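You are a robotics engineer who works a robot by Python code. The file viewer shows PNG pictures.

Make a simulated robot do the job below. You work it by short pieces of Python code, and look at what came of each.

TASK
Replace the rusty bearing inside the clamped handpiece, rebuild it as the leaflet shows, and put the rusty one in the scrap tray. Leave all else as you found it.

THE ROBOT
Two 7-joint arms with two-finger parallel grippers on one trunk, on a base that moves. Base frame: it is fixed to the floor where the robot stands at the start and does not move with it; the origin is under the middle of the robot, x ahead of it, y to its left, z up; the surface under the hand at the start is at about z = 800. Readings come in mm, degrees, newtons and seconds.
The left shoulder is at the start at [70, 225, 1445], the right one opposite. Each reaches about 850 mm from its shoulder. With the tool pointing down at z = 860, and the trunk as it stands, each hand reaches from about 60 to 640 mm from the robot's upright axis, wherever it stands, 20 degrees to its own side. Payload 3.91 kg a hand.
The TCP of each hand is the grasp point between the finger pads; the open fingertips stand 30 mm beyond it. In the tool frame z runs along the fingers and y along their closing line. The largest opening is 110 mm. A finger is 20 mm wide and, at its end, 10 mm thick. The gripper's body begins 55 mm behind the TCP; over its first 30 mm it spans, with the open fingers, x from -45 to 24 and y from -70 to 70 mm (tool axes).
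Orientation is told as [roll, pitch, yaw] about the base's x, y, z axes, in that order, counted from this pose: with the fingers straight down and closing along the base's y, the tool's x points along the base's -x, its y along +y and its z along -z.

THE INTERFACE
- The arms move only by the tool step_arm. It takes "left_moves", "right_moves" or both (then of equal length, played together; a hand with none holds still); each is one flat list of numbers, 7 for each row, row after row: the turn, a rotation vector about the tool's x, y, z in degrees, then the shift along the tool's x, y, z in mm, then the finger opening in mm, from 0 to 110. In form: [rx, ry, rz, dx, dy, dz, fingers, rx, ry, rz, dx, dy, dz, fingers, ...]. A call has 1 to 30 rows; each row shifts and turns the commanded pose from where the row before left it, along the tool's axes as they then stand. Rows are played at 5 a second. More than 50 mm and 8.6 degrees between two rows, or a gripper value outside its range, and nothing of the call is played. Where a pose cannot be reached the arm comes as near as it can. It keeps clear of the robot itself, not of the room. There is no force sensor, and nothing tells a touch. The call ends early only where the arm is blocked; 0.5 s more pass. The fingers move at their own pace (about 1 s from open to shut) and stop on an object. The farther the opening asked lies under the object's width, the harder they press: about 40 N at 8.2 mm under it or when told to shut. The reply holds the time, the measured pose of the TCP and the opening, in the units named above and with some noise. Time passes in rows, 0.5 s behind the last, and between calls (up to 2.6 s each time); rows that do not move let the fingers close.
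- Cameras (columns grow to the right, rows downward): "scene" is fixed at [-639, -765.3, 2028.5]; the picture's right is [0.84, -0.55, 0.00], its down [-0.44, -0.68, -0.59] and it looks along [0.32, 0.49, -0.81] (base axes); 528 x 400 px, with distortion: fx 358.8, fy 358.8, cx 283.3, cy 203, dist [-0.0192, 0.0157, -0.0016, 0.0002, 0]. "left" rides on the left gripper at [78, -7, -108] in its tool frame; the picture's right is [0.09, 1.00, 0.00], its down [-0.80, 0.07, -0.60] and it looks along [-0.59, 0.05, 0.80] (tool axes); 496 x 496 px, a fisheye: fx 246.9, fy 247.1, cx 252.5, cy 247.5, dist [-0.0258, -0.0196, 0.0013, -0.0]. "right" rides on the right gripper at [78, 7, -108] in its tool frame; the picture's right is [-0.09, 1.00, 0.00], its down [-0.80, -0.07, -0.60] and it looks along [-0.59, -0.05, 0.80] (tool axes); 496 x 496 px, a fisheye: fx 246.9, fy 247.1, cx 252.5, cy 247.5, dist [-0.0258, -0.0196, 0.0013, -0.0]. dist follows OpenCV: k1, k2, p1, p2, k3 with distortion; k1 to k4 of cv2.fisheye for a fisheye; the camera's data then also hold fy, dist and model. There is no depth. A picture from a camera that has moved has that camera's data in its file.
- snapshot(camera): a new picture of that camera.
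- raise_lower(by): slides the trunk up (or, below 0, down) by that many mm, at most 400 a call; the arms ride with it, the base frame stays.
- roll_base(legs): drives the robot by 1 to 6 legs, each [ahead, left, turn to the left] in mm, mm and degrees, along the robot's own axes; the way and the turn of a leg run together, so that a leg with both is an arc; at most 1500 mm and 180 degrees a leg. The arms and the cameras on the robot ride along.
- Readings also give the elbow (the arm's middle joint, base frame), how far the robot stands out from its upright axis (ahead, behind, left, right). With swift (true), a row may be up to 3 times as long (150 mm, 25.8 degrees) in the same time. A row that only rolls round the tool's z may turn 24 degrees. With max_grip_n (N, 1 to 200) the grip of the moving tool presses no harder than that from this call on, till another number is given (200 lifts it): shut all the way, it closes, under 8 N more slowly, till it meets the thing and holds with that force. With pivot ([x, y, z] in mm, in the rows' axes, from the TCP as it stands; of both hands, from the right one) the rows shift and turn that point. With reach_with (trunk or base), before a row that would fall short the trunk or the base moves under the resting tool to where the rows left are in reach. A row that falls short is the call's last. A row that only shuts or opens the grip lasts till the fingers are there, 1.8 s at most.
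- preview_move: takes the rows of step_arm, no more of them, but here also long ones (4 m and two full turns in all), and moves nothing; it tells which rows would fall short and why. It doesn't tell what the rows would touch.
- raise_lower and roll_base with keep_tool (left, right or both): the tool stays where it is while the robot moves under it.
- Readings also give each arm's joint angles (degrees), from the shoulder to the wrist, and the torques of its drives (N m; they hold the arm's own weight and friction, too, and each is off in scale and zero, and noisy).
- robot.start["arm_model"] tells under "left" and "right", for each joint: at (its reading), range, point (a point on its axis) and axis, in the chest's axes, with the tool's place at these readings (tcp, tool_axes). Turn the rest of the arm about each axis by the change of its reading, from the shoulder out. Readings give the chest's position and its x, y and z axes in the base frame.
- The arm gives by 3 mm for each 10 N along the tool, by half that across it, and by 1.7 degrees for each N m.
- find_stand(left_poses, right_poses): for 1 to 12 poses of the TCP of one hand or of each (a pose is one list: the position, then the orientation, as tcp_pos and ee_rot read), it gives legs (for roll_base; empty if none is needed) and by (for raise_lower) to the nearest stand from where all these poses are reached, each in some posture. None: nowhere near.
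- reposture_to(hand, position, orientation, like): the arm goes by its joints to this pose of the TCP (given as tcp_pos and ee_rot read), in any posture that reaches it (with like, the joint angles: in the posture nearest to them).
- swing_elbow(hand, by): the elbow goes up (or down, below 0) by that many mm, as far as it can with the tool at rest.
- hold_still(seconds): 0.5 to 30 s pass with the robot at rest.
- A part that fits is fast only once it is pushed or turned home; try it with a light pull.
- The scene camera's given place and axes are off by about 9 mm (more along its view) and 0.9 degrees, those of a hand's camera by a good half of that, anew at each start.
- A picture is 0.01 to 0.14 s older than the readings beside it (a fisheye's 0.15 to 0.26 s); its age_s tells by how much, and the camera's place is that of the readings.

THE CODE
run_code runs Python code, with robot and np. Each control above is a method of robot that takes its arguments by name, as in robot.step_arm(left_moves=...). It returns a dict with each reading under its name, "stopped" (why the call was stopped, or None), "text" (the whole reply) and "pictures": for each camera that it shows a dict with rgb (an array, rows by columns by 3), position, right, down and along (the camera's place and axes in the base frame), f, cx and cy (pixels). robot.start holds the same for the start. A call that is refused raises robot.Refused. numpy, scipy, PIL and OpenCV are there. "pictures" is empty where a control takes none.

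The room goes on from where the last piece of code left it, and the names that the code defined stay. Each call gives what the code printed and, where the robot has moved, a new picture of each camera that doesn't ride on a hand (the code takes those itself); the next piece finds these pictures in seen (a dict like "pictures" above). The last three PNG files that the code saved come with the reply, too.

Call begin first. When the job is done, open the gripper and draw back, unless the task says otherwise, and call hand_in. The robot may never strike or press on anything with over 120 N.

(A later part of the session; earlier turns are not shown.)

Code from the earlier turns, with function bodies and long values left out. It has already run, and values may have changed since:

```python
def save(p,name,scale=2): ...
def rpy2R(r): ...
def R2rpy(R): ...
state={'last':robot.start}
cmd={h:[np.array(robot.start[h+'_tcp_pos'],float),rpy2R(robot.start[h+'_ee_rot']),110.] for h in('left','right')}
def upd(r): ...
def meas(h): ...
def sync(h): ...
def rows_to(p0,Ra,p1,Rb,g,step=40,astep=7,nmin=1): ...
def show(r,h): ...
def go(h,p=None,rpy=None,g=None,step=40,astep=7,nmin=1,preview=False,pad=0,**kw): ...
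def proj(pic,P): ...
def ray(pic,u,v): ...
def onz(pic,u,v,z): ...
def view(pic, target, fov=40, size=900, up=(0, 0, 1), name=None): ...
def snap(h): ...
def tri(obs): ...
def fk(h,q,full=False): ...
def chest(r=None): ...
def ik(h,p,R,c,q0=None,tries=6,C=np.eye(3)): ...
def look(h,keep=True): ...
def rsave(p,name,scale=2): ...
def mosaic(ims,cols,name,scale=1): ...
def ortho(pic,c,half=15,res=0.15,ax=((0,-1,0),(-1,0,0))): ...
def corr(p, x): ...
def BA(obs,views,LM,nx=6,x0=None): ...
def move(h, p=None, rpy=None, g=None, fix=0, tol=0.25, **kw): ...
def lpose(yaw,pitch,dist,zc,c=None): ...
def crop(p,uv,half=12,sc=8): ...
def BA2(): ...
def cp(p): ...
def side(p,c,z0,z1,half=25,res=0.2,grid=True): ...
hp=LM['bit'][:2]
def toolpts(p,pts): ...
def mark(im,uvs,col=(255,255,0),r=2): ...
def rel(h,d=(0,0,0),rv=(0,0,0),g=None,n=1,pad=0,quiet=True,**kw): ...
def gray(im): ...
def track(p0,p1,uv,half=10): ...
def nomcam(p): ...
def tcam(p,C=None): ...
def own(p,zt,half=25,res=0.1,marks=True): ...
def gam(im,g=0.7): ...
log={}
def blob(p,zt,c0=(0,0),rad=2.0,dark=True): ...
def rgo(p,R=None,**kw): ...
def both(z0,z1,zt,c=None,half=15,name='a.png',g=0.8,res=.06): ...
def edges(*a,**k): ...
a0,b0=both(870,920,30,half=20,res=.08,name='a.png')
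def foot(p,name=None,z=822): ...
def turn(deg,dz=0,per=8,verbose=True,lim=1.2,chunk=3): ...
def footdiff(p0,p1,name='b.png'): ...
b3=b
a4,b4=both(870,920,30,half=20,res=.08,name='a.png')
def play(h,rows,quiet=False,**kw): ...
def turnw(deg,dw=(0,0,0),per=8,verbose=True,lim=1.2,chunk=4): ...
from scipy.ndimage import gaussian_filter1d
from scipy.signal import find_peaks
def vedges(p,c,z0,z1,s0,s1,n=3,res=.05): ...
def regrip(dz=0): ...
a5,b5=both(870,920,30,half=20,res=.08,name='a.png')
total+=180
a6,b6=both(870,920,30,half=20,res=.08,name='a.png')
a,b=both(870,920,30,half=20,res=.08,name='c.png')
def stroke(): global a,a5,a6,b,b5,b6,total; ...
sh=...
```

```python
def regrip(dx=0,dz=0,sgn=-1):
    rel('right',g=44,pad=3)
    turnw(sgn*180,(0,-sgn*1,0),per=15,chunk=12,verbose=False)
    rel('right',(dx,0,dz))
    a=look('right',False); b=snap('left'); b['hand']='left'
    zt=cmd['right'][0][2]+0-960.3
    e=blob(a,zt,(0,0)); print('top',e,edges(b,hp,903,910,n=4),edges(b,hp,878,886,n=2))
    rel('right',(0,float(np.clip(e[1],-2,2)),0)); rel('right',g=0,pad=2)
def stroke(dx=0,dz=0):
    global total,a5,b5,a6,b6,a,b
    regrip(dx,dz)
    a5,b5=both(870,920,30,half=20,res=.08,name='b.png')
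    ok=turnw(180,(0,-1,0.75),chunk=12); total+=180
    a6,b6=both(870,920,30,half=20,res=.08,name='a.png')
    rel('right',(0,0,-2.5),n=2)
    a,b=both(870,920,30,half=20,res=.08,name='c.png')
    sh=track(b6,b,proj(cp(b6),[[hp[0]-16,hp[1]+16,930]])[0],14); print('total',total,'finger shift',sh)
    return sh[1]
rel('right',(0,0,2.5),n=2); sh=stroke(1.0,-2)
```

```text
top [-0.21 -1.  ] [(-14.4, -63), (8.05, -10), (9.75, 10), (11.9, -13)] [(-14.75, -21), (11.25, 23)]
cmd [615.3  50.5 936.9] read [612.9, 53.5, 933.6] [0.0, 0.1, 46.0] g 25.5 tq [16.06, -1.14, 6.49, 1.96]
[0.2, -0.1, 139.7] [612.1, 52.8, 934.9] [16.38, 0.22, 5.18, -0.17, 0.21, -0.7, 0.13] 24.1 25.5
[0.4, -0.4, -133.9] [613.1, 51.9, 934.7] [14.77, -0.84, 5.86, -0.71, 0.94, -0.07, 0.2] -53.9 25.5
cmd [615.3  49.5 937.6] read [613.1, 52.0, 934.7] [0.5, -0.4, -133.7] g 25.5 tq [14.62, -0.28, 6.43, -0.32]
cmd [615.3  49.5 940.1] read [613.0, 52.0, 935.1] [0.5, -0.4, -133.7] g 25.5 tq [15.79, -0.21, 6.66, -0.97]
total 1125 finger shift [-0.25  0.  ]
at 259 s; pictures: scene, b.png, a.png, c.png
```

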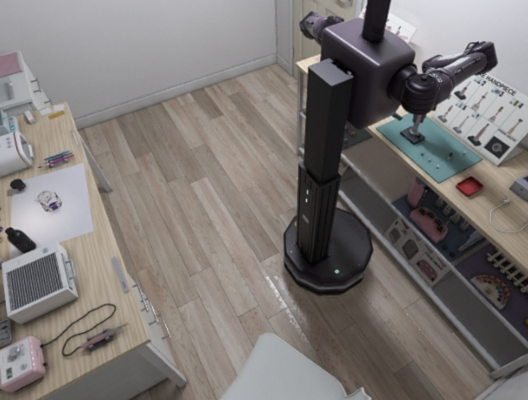

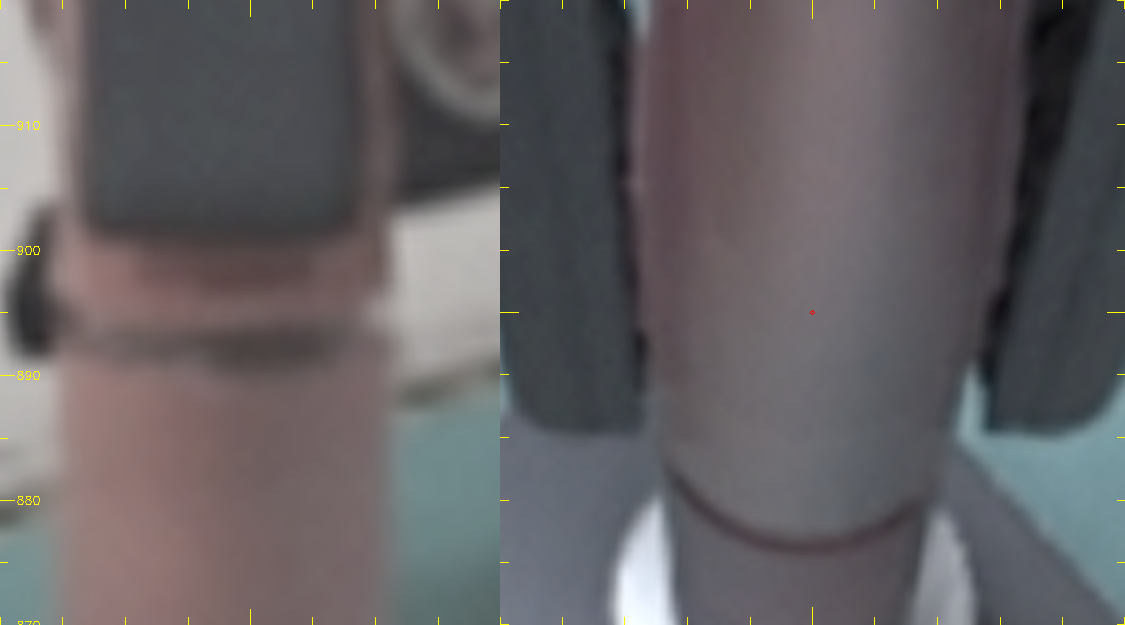

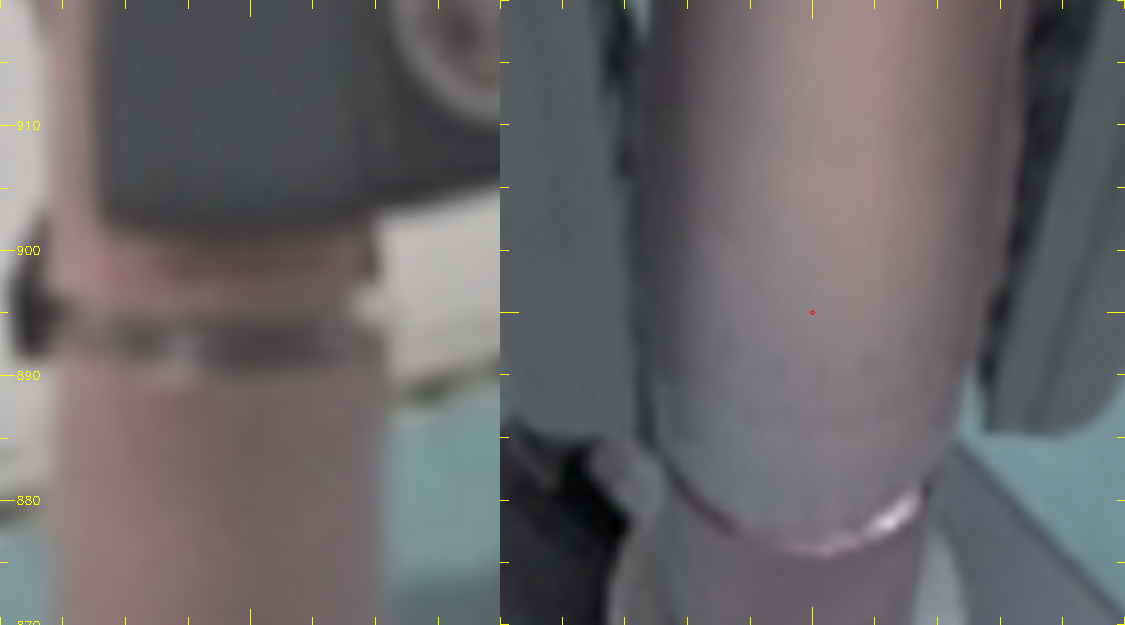

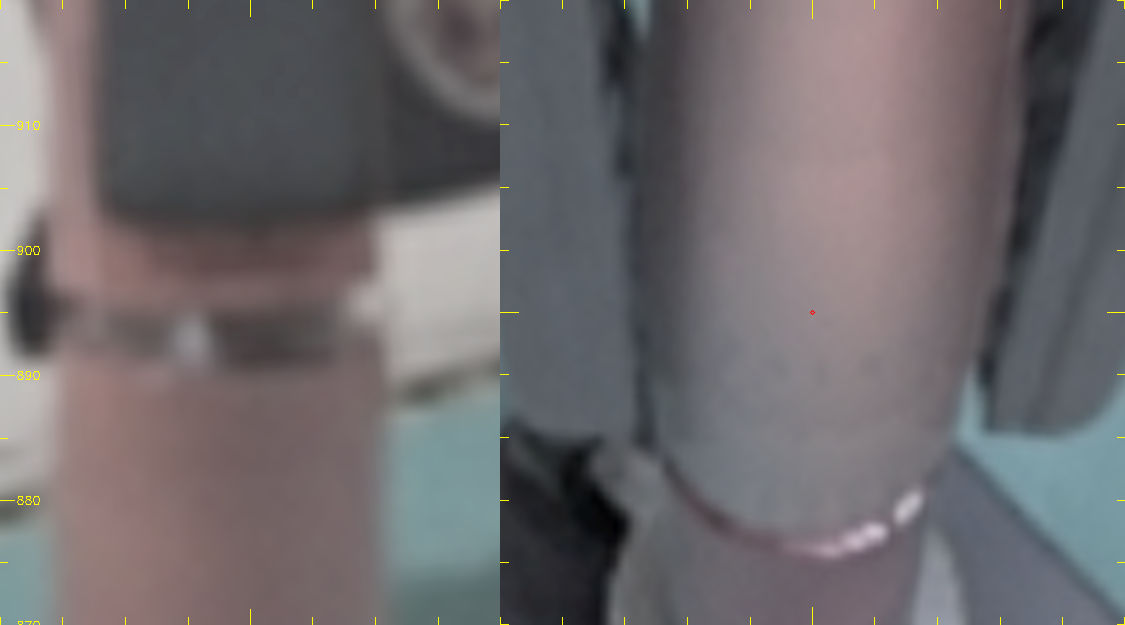

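```python
def wrel(dw,**kw): return rel('right',cmd['right'][1].T@np.array(dw,float),**kw)
b7=b
wrel((-1.2,-.6,0),n=2)
a,b=both(870,920,30,half=20,res=.08,name='a.png')
print(vedges(b7,hp,886,906,-7,5,4),vedges(b,hp,886,906,-7,5,4))
wrel((0,0,1.0),n=2)
a,b=both(870,920,30,half=20,res=.08,name='c.png'); print(vedges(b,hp,886,906,-7,5,4))
footdiff(b7,b)
```

```text
cmd [614.1  48.9 940.1] read [613.6, 51.8, 936.5] [0.5, -0.2, -133.9] g 25.5 tq [14.94, -1.02, 6.17, 0.17]
[(901.35, 15), (898.0, 21), (895.5, -17), (890.35, 17)] [(902.25, 12), (898.7, 18), (895.7, -12), (890.4, 13)]
cmd [614.1  48.9 941.1] read [611.6, 51.8, 937.1] [0.2, -0.1, -133.8] g 25.5 tq [15.46, 0.03, 6.09, -0.65]
[(903.35, 15), (899.55, 19), (896.7, -18), (891.0, 12)]
at 261 s; pictures: scene, a.png, c.png, b.png
```

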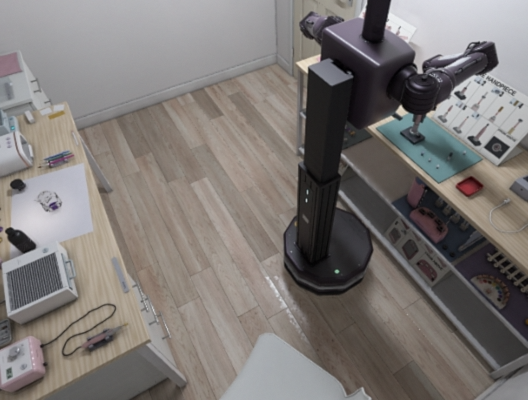

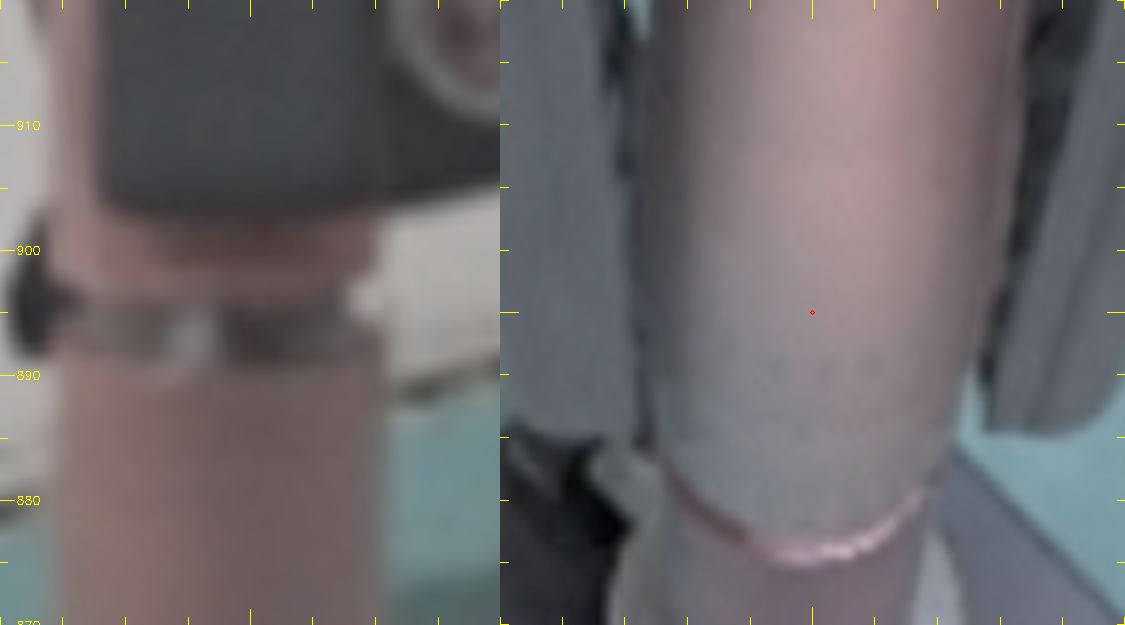

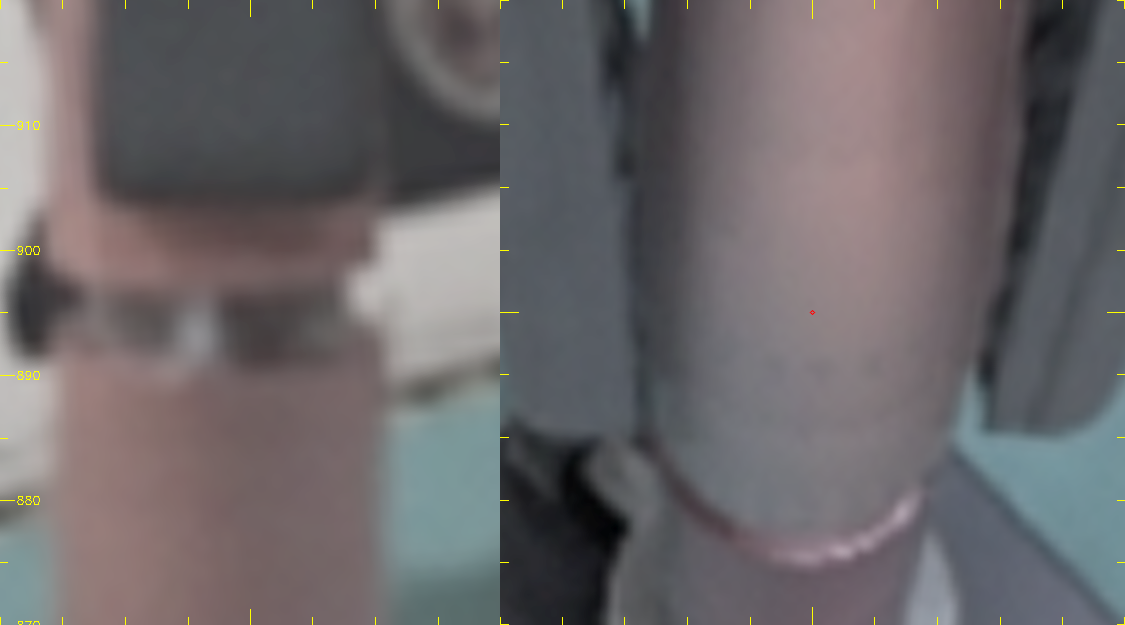

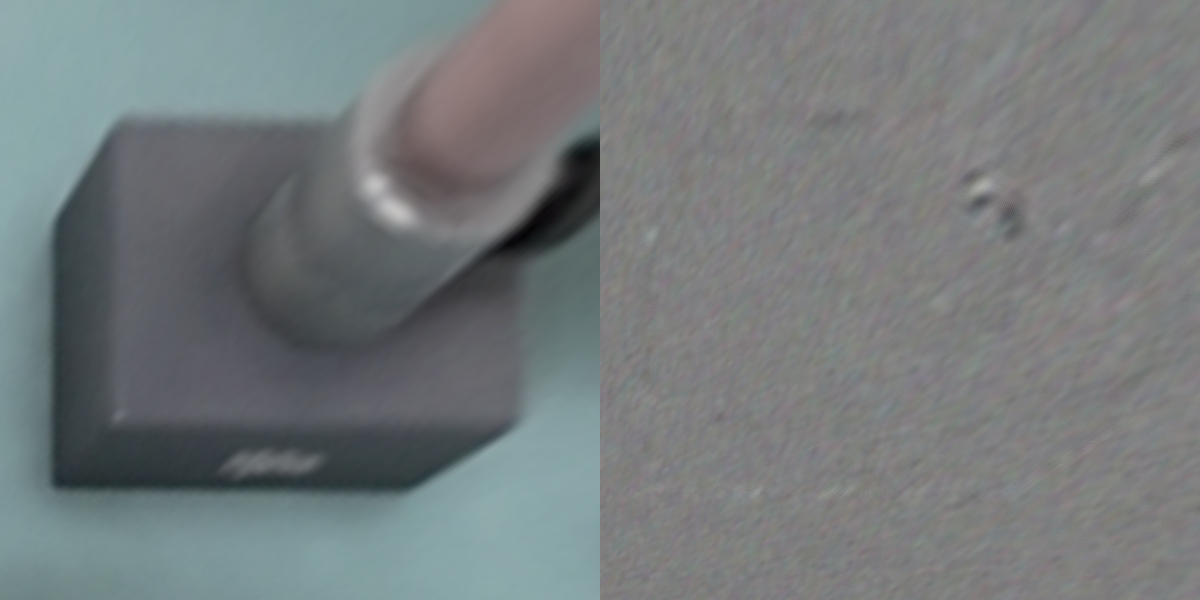

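```python
wrel((-.6,-.6,8),n=5)
a,b=both(875,925,30,half=20,res=.08,name='a.png')
print(edges(b,hp,907,911,n=2),edges(b,hp,878,886,n=2))
footdiff(b7,b)
```

```text
cmd [613.5  48.3 949.1] read [612.6, 50.8, 945.6] [0.2, 0.2, -134.1] g 25.5 tq [14.46, 0.59, 4.85, 1.04]
[(-15.85, -39), (11.35, -31)] [(-15.8, -22), (10.9, 32)]
at 263 s; pictures: scene, a.png, b.png
```

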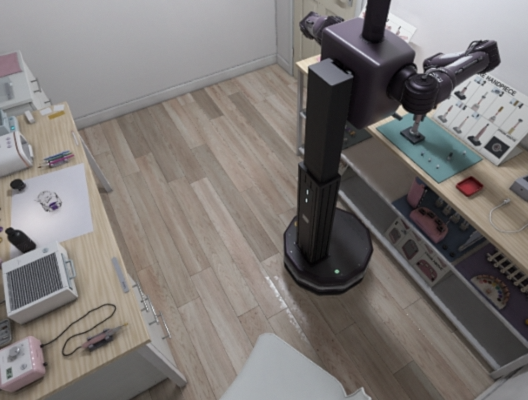

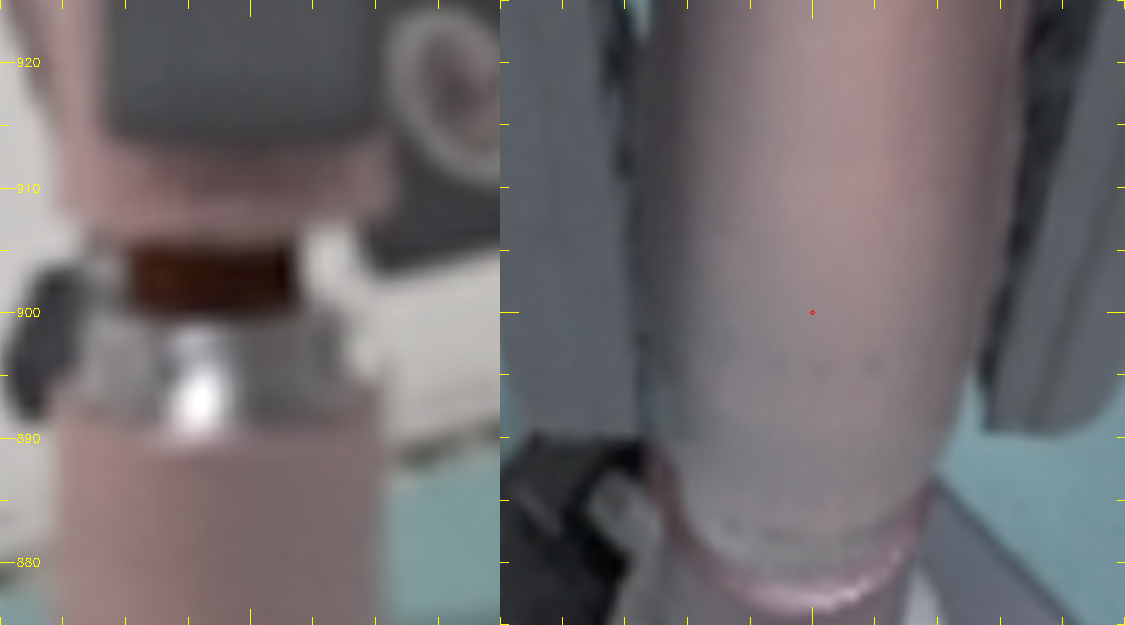

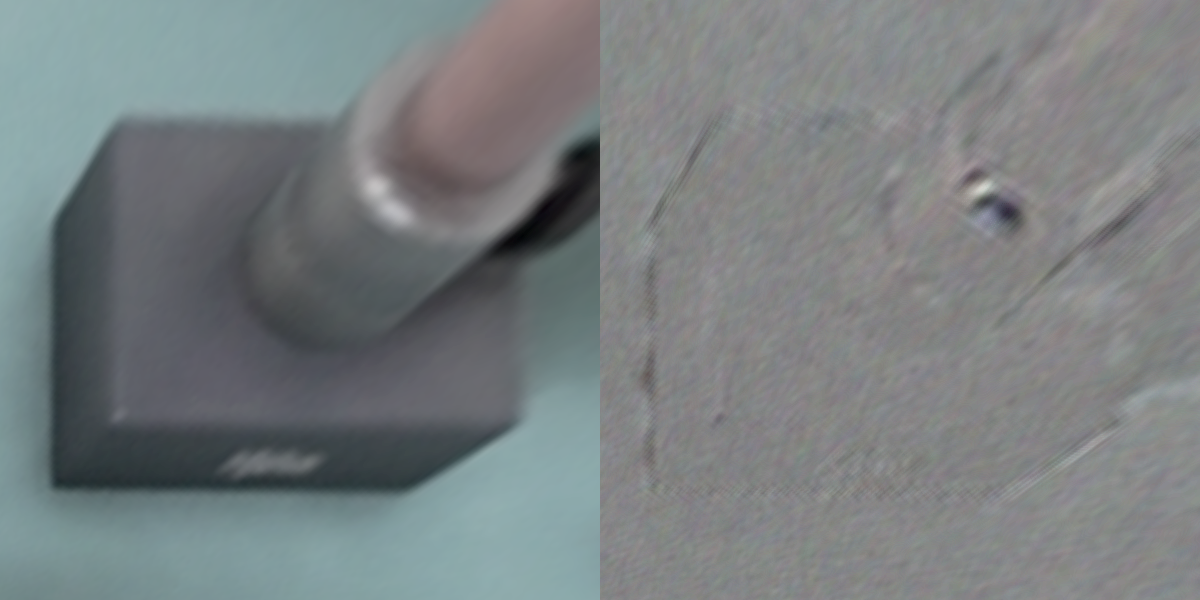

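```python
log['nose_up']=[(cmd['right'][0].copy(),cmd['right'][1].copy(),a,b)]
wrel((0.1,0.1,30),n=10)
a,b=both(885,965,60,half=20,res=.1,name='a.png'); log['nose_up'].append((cmd['right'][0].copy(),cmd['right'][1].copy(),a,b))
wrel((0,0,36),n=10)
a,b=both(885,985,55,half=20,res=.1,name='b.png'); log['nose_up'].append((cmd['right'][0].copy(),cmd['right'][1].copy(),a,b))
```

```text
cmd [613.6  48.4 979.1] read [612.2, 50.9, 975.7] [0.2, 0.1, -134.0] g 25.5 tq [14.96, 0.63, 5.83, 0.52]
cmd [ 613.6   48.4 1015.1] read [612.0, 51.1, 1011.1] [0.1, 0.1, -134.0] g 25.5 tq [14.98, 1.87, 5.78, -1.02]
at 269 s; pictures: scene, a.png, b.png
```

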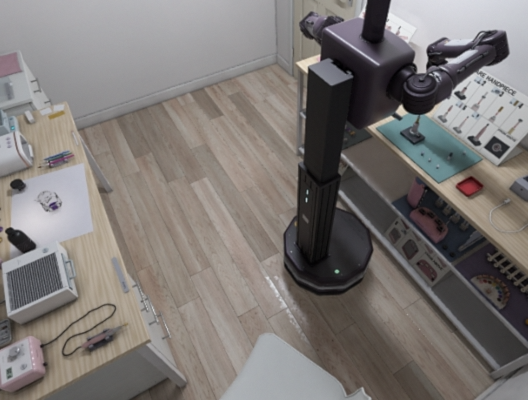

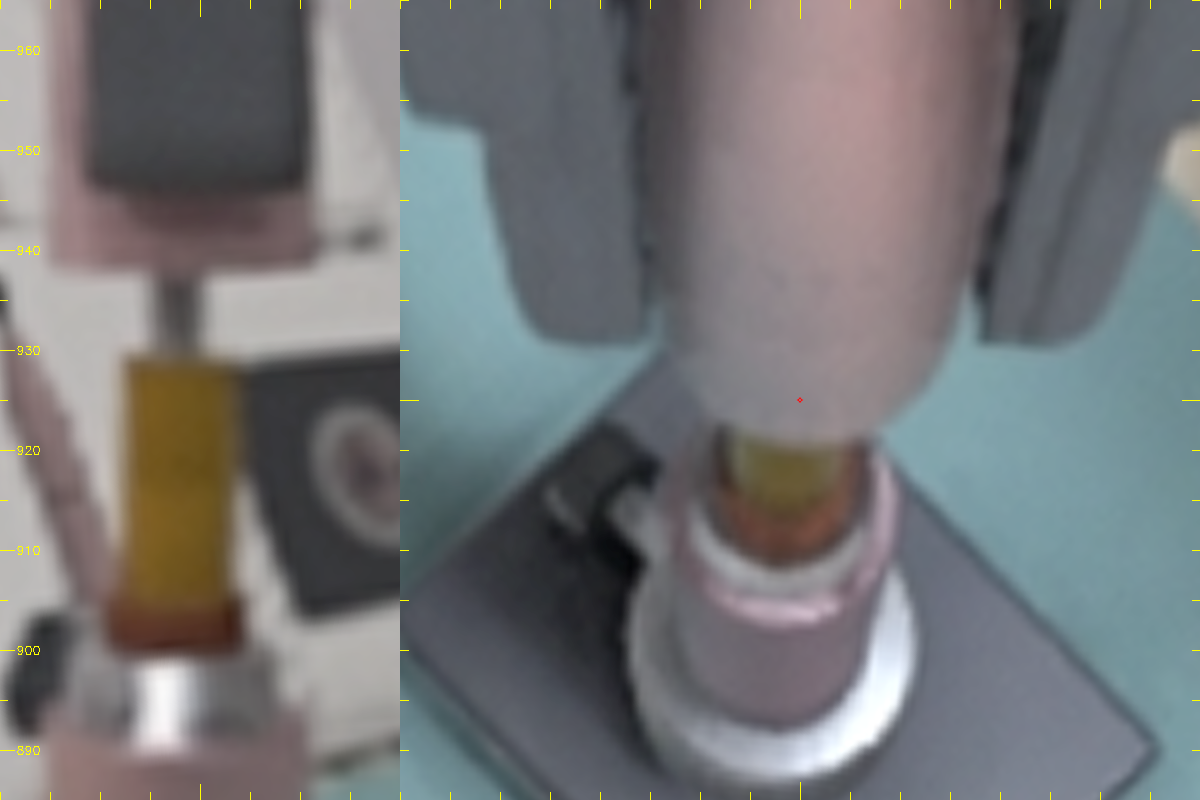

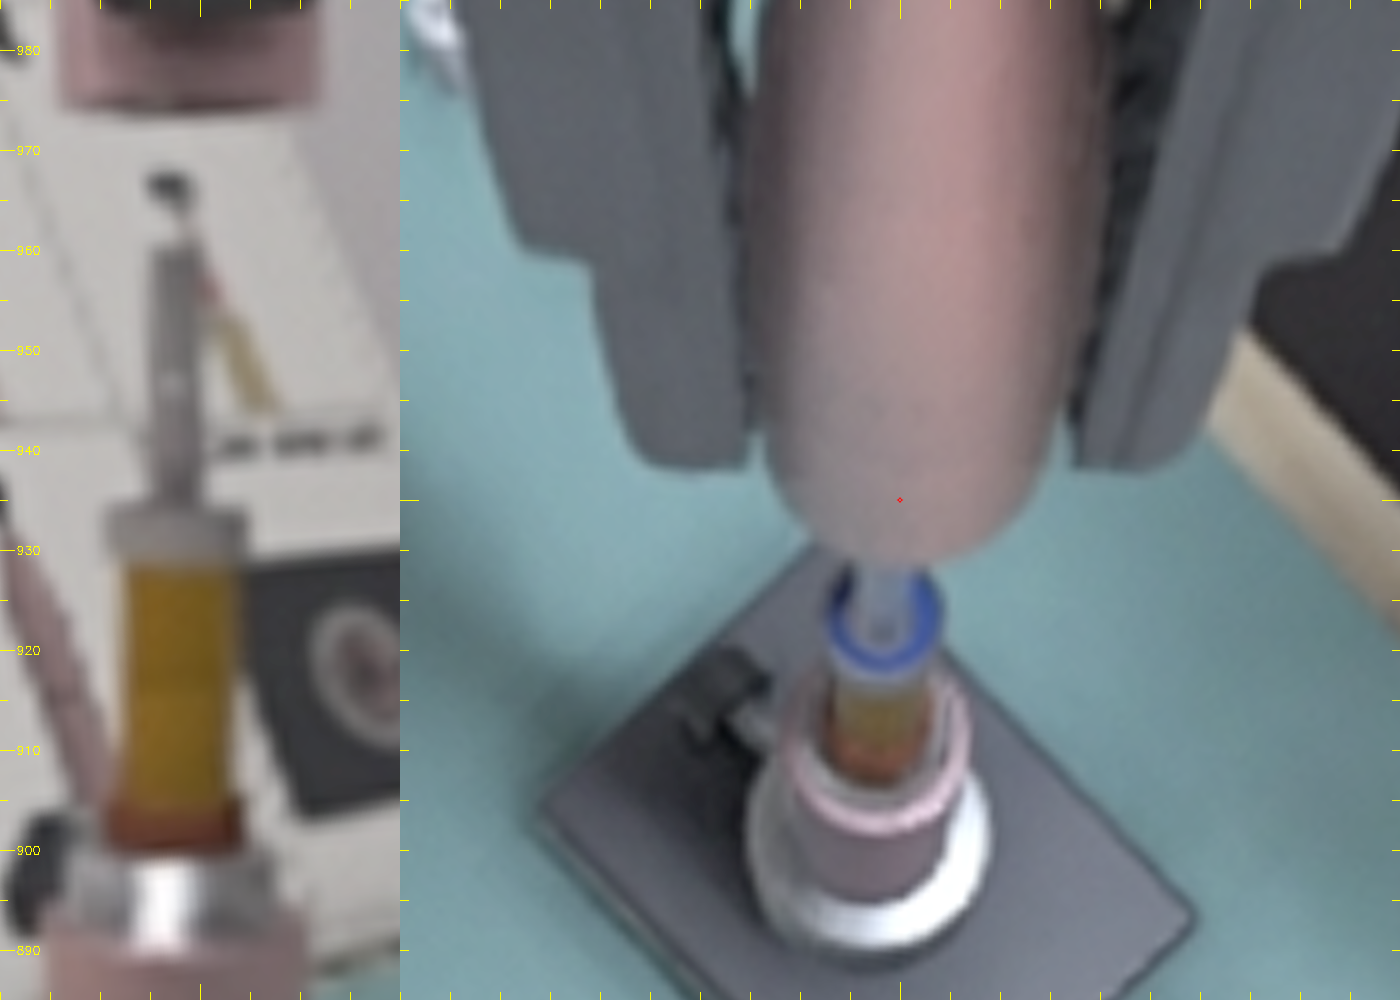

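```python
wrel((0,0,15),n=3)
turnw(-180,(0,0,0),per=12,chunk=15)
RY=cmd['right'][1].copy(); print(R2rpy(RY))
a,b=both(940,1010,40,half=20,res=.1,name='b.png'); log['nose_air']=(cmd['right'][0].copy(),a,b)
npos=np.array([715,20.])
go('right',[npos[0]+3,npos[1],1030],RY,step=25); go('right',[npos[0]+3,npos[1],858],RY,step=20)
a,b=both(795,845,40,npos,half=25,res=.1,name='a.png'); print(state['last']['right_joint angles'])
```

```text
[-0.1, 0.3, 46.2] [611.1, 52.2, 1026.7] [15.07, 0.73, 6.58, 0.67, -0.2, 0.11, 0.19] 121.8 25.5
[ 0.  0. 45.]
cmd [ 613.6   48.4 1030.1] read [611.0, 52.3, 1026.8] [-0.1, 0.3, 46.3] g 25.5 tq [15.07, 1.62, 6.54, 0.17]
right t 275.6 pos [716.8, 25.7, 1027.7] rot [-0.2, -0.2, 45.9] grip 25.5 stopped None
right t 278.6 pos [716.7, 25.4, 855.7] rot [-0.2, -0.1, 45.9] grip 25.5 stopped None
cmd [718.  20. 858.] read [716.7, 26.3, 854.5] [-0.2, -0.1, 45.9] g 25.5 tq [17.1, -1.53, 1.94, -1.81]
[73.4, -13.0, -128.8, 26.9, -57.5, 21.0, 96.0]
at 279 s; pictures: scene, b.png, a.png
```

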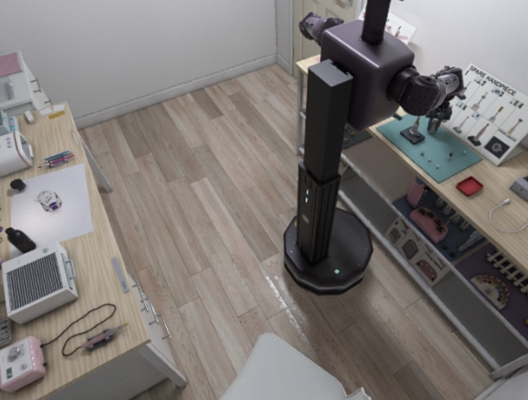

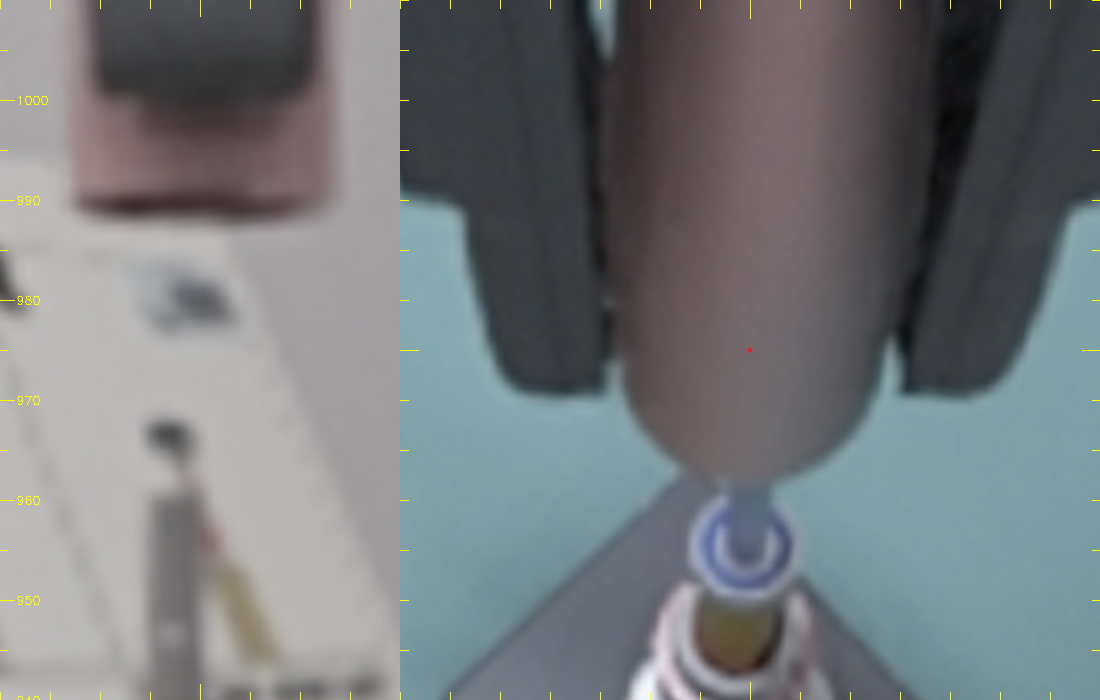

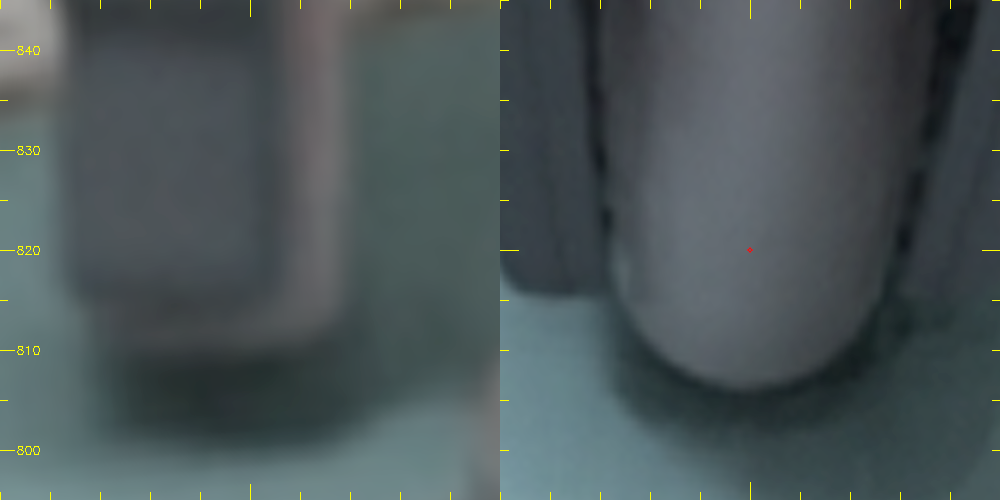

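```python
cmd['right'][1]=rpy2R([0,0,45.9])
prev=b
for d in (5,2.5,1.5,1.5):
    rel('right',(0,0,d),n=3)
    a,b=both(795,845,40,npos,half=25,res=.1,name='a.png')
    print(d,vedges(b,npos,797,820,-8,2),track(prev,b,proj(cp(b),[[npos[0]-12,npos[1]+16,850]])[0],14)); prev=b
```

```text
cmd [718.  20. 853.] read [717.1, 26.8, 849.4] [-0.2, -0.1, 45.9] g 25.5 tq [16.83, -1.61, 1.49, -1.6]
5 [(804.8, -7), (799.75, 22), (798.2, 26)] [ 0.125 -0.375]
cmd [718.   20.  850.5] read [716.8, 25.6, 848.3] [-0.2, -0.1, 45.9] g 25.5 tq [17.17, -2.21, 1.4, -1.55]
2.5 [(809.75, -7), (808.45, -7), (798.05, 26)] [-0.125 -0.25 ]
cmd [718.  20. 849.] read [717.1, 24.7, 845.8] [-0.2, -0.1, 45.9] g 25.5 tq [16.9, -1.8, 1.23, -1.64]
1.5 [(801.2, 14), (799.8, 21), (798.25, 19)] [ 0.    -0.125]
cmd [718.   20.  847.5] read [717.6, 25.6, 844.9] [-0.1, 0.0, 45.9] g 25.5 tq [16.49, -1.82, 0.76, -1.07]
1.5 [(801.25, 12), (799.75, 18), (797.95, 24)] [0.125 0.   ]
at 285 s; pictures: scene, a.png
```

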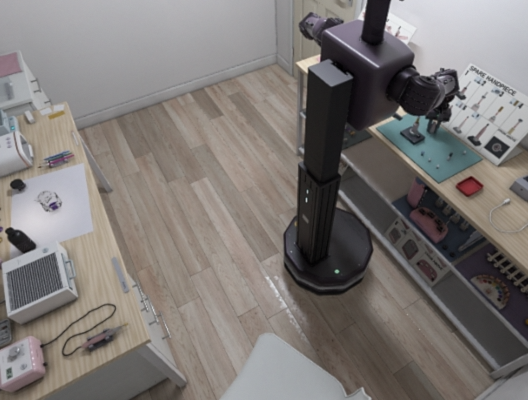

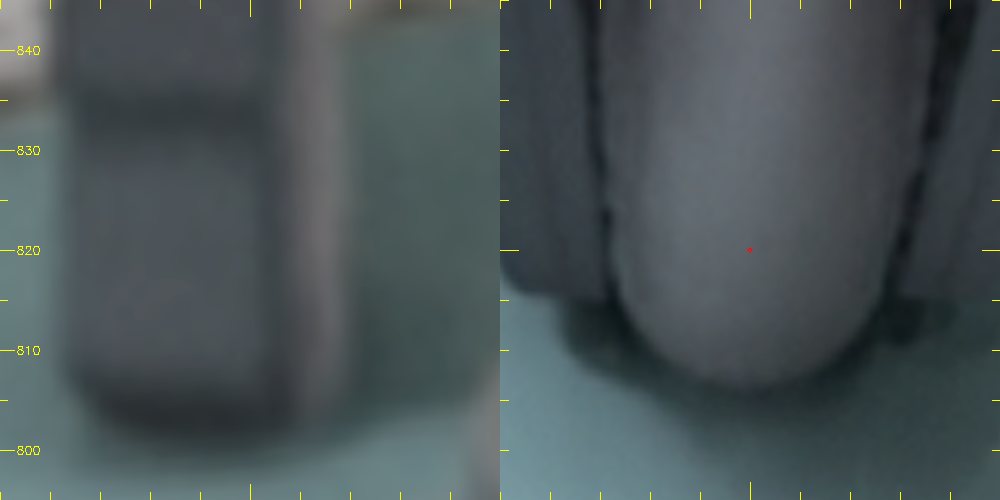

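```python
print(vedges(b,npos,826,842,-14,-2,2))
rel('right',(0,0,1),n=2)
a,b=both(795,845,40,npos,half=25,res=.1,name='a.png'); print(vedges(b,npos,826,842,-14,-2,2))
rel('right',(0,0,-1),n=1)
log['nose_park']=(cmd['right'][0].copy(),cmd['right'][1].copy(),a,b)
rel('right',g=46,pad=3)
a,b=both(795,885,-28,npos,half=25,res=.12,name='a.png'); log['nose_open']=(a,b)
rel('right',(0,0,-80),n=6)
a,b=both(795,885,52,npos,half=25,res=.12,name='b.png')
```

```text
[(835.9, -8), (831.1, 7)]
cmd [718.   20.  846.5] read [717.6, 25.6, 844.9] [-0.3, 0.0, 45.8] g 25.5 tq [14.38, -2.43, 0.96, -1.06]
[(835.8, -7), (831.15, 6)]
cmd [718.   20.  847.5] read [716.8, 26.1, 845.2] [-0.1, 0.1, 45.9] g 45.9 tq [16.93, -2.28, 1.03, -1.81]
cmd [718.   20.  927.5] read [715.1, 26.0, 925.2] [-0.2, 0.1, 45.9] g 45.9 tq [16.99, -0.09, 3.46, -0.8]
at 291 s; pictures: scene, a.png, b.png
```

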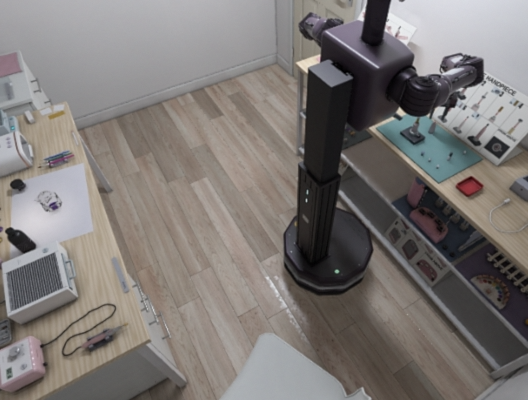

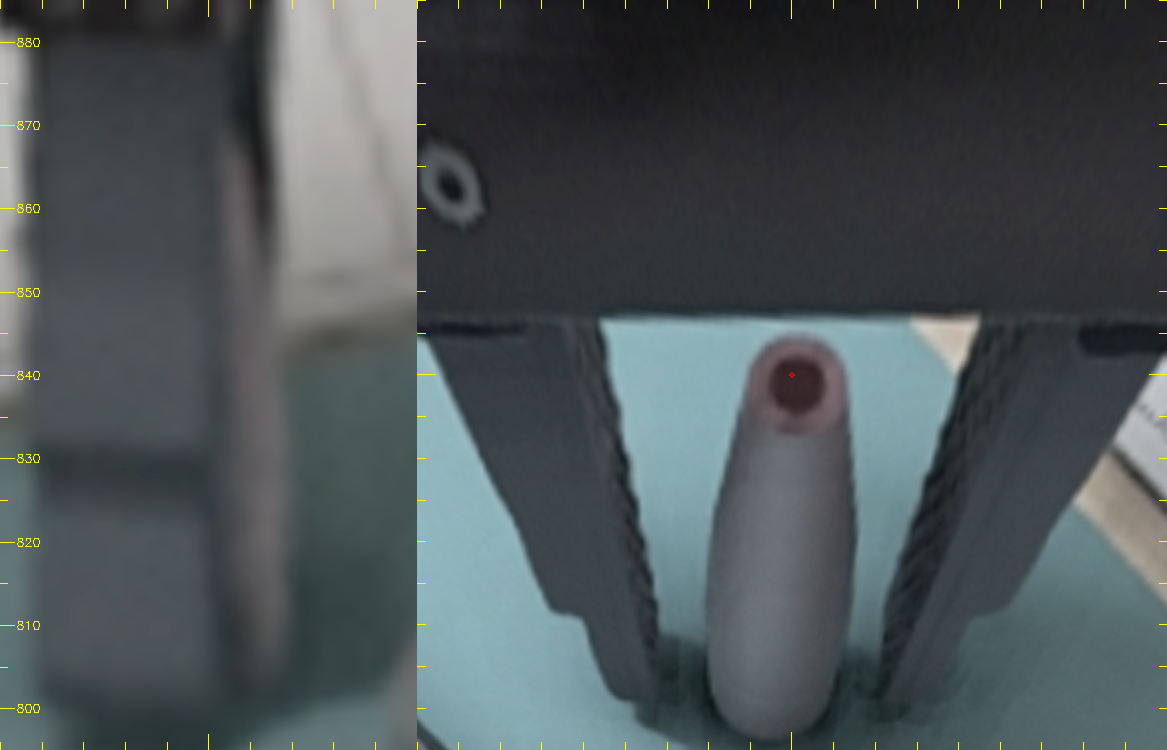

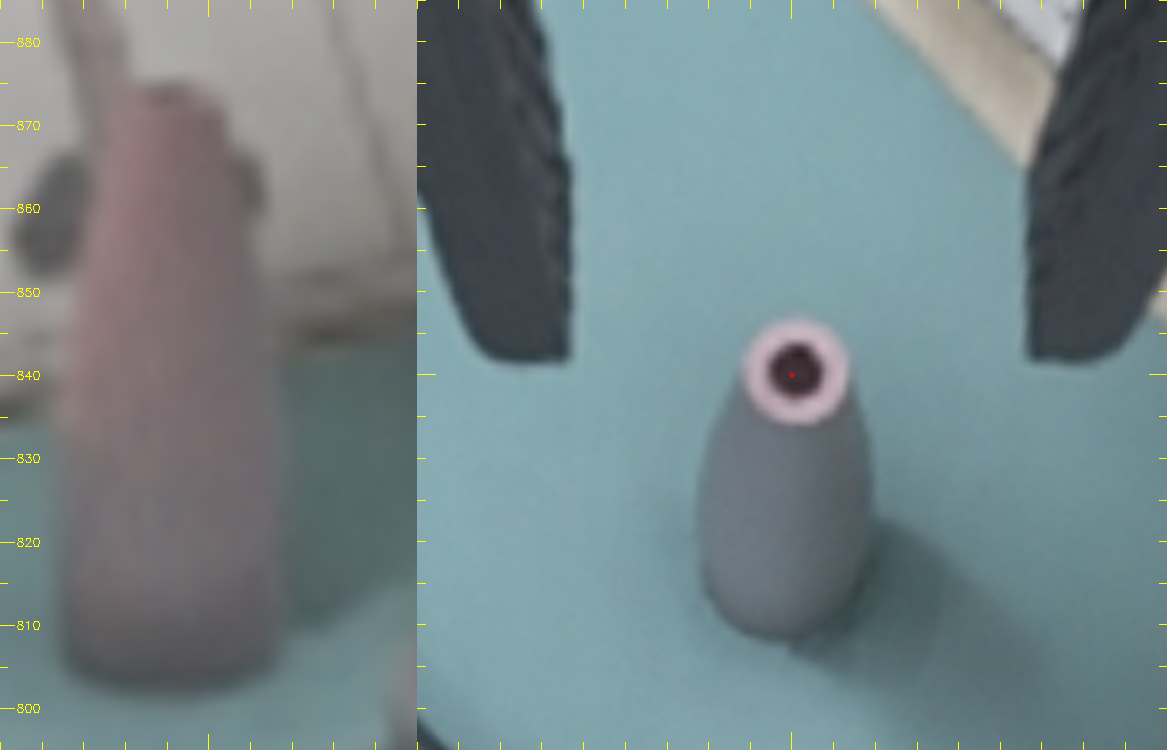

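```python
RY=cmd['right'][1].copy()
go('right',[718,20,1030],RY,step=30,g=24); go('right',[615.5,49.5,1030],RY,step=25); go('right',[615.5,49.5,1001],RY,step=15)
hp=hp+np.array([1.77,1.77])
a,b=both(925,985,38,half=15,res=.08,name='a.png'); print(state['last']['right_joint angles'])
print(blob(a,38,(0,0)),edges(b,hp,975,982,n=2),edges(b,hp,936,943,8,n=2),vedges(b,hp,962,980,-8,-4,2))
```

```text
right t 292.5 pos [716.3, 25.3, 1026.1] rot [-0.2, 0.2, 45.9] grip 23.8 stopped None
right t 293.9 pos [613.5, 54.0, 1025.0] rot [-0.3, 0.1, 45.8] grip 23.8 stopped None
right t 295.3 pos [616.3, 55.3, 997.7] rot [-0.2, 0.3, 45.9] grip 23.8 stopped None
cmd [ 615.5   49.5 1001. ] read [616.3, 55.4, 997.9] [-0.2, 0.3, 45.9] g 23.8 tq [14.51, 0.65, 5.88, 0.15]
[94.8, 5.4, -112.9, 82.6, -68.4, 7.2, 121.8]
[ 2.55 -1.36] [(-13.25, -109), (9.45, 98)] [(-2.6, -48), (2.8, 62)] [(967.6, 139), (965.0, -8)]
at 296 s; pictures: scene, a.png
```

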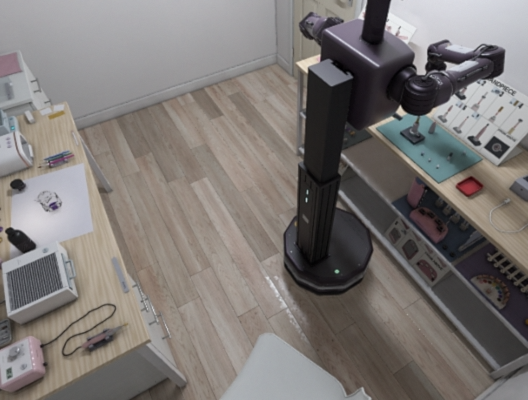

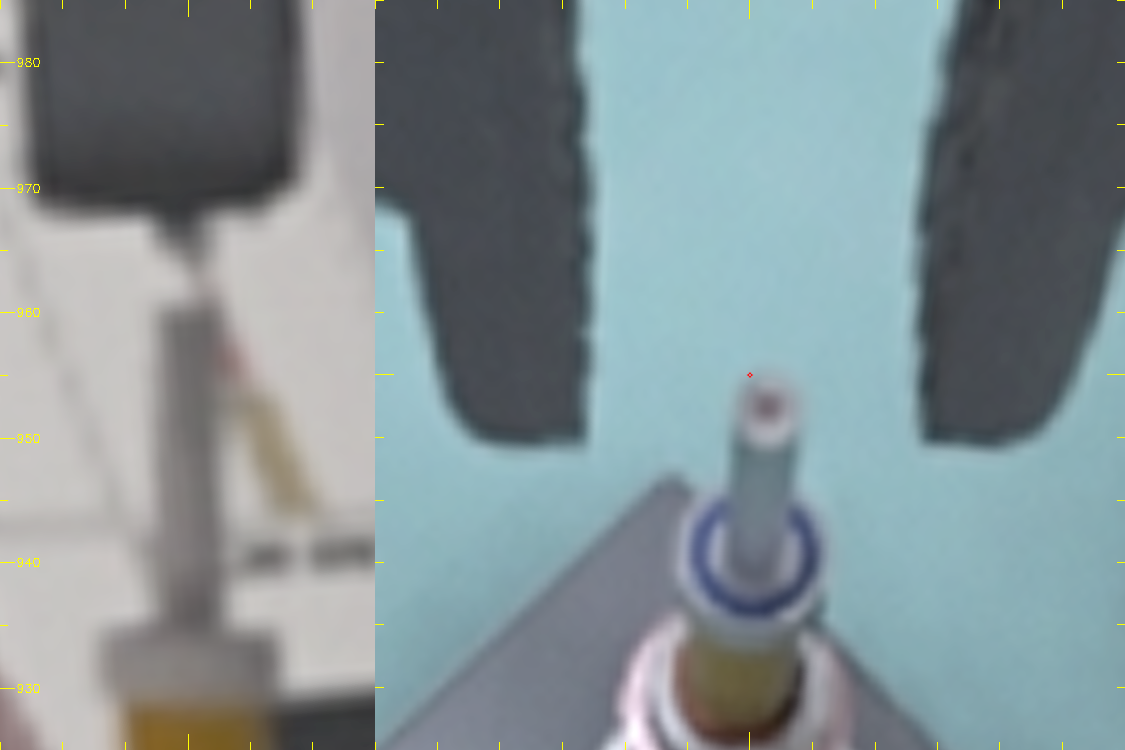

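```python
rel('right',(2.4,-1.35,9),n=4); rel('right',(0,0,30),n=8)
a,b=both(915,965,25,half=15,res=.07,name='a.png')
print(blob(a,-1,(0,0)),edges(b,hp,936,943,n=2),edges(b,hp,912,922,8,n=2),vedges(b,hp,920,940,-9,-7,2))
```

```text
cmd [614.8  46.8 962. ] read [613.6, 52.0, 959.2] [-0.2, 0.2, 45.9] g 23.8 tq [14.89, 0.87, 5.67, 0.8]
[ 0.57 -0.27] [(-10.4, -89), (12.35, 62)] [(-5.65, -78), (7.55, -34)] [(928.35, 91), (927.65, 94)]
at 300 s; pictures: scene, a.png
```

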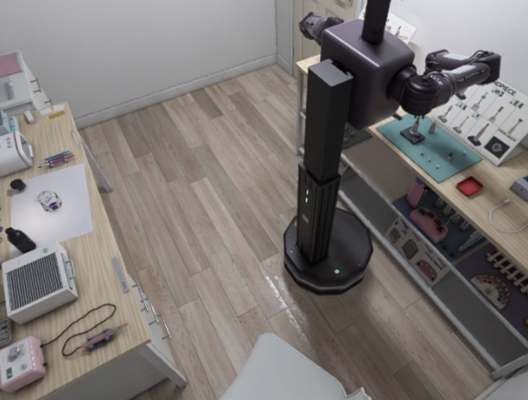

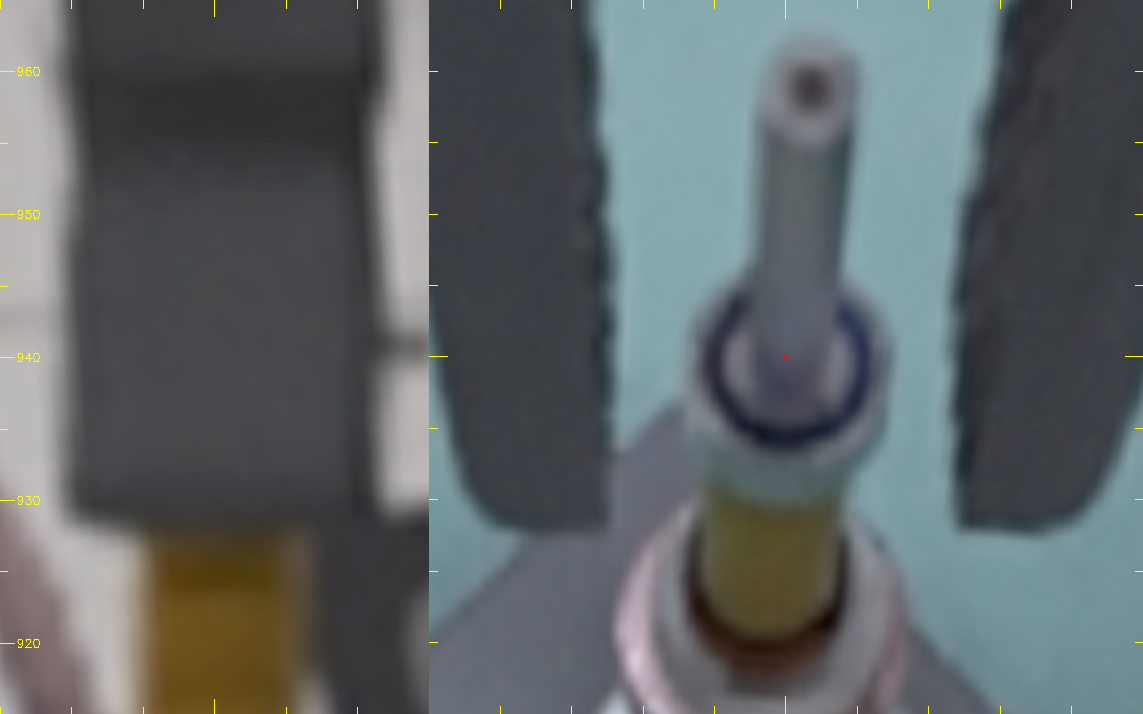

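```python
rel('right',(0,-.2,1)); r=rel('right',g=0,pad=2,max_grip_n=20)
a,b=both(915,965,25,half=15,res=.07,name='a.png'); log['top_grip']=(cmd['right'][0].copy(),a,b)
print(blob(a,-1,(0,0)),edges(b,hp,936,943,n=2))
rel('right',(0,0,-12),n=5)
a,b=both(915,965,25,half=15,res=.07,name='b.png')
```

```text
cmd [614.9  46.7 961. ] read [614.6, 53.1, 956.3] [-0.2, 0.0, 45.9] g 14.1 tq [14.9, 0.65, 5.99, 0.92]
[-0.19  0.29] [(-10.45, -88), (11.2, 87)]
cmd [614.9  46.7 973. ] read [613.4, 52.2, 969.6] [-0.2, 0.0, 45.9] g 14.1 tq [15.08, 0.03, 5.84, 0.92]
at 304 s; pictures: scene, a.png, b.png
```

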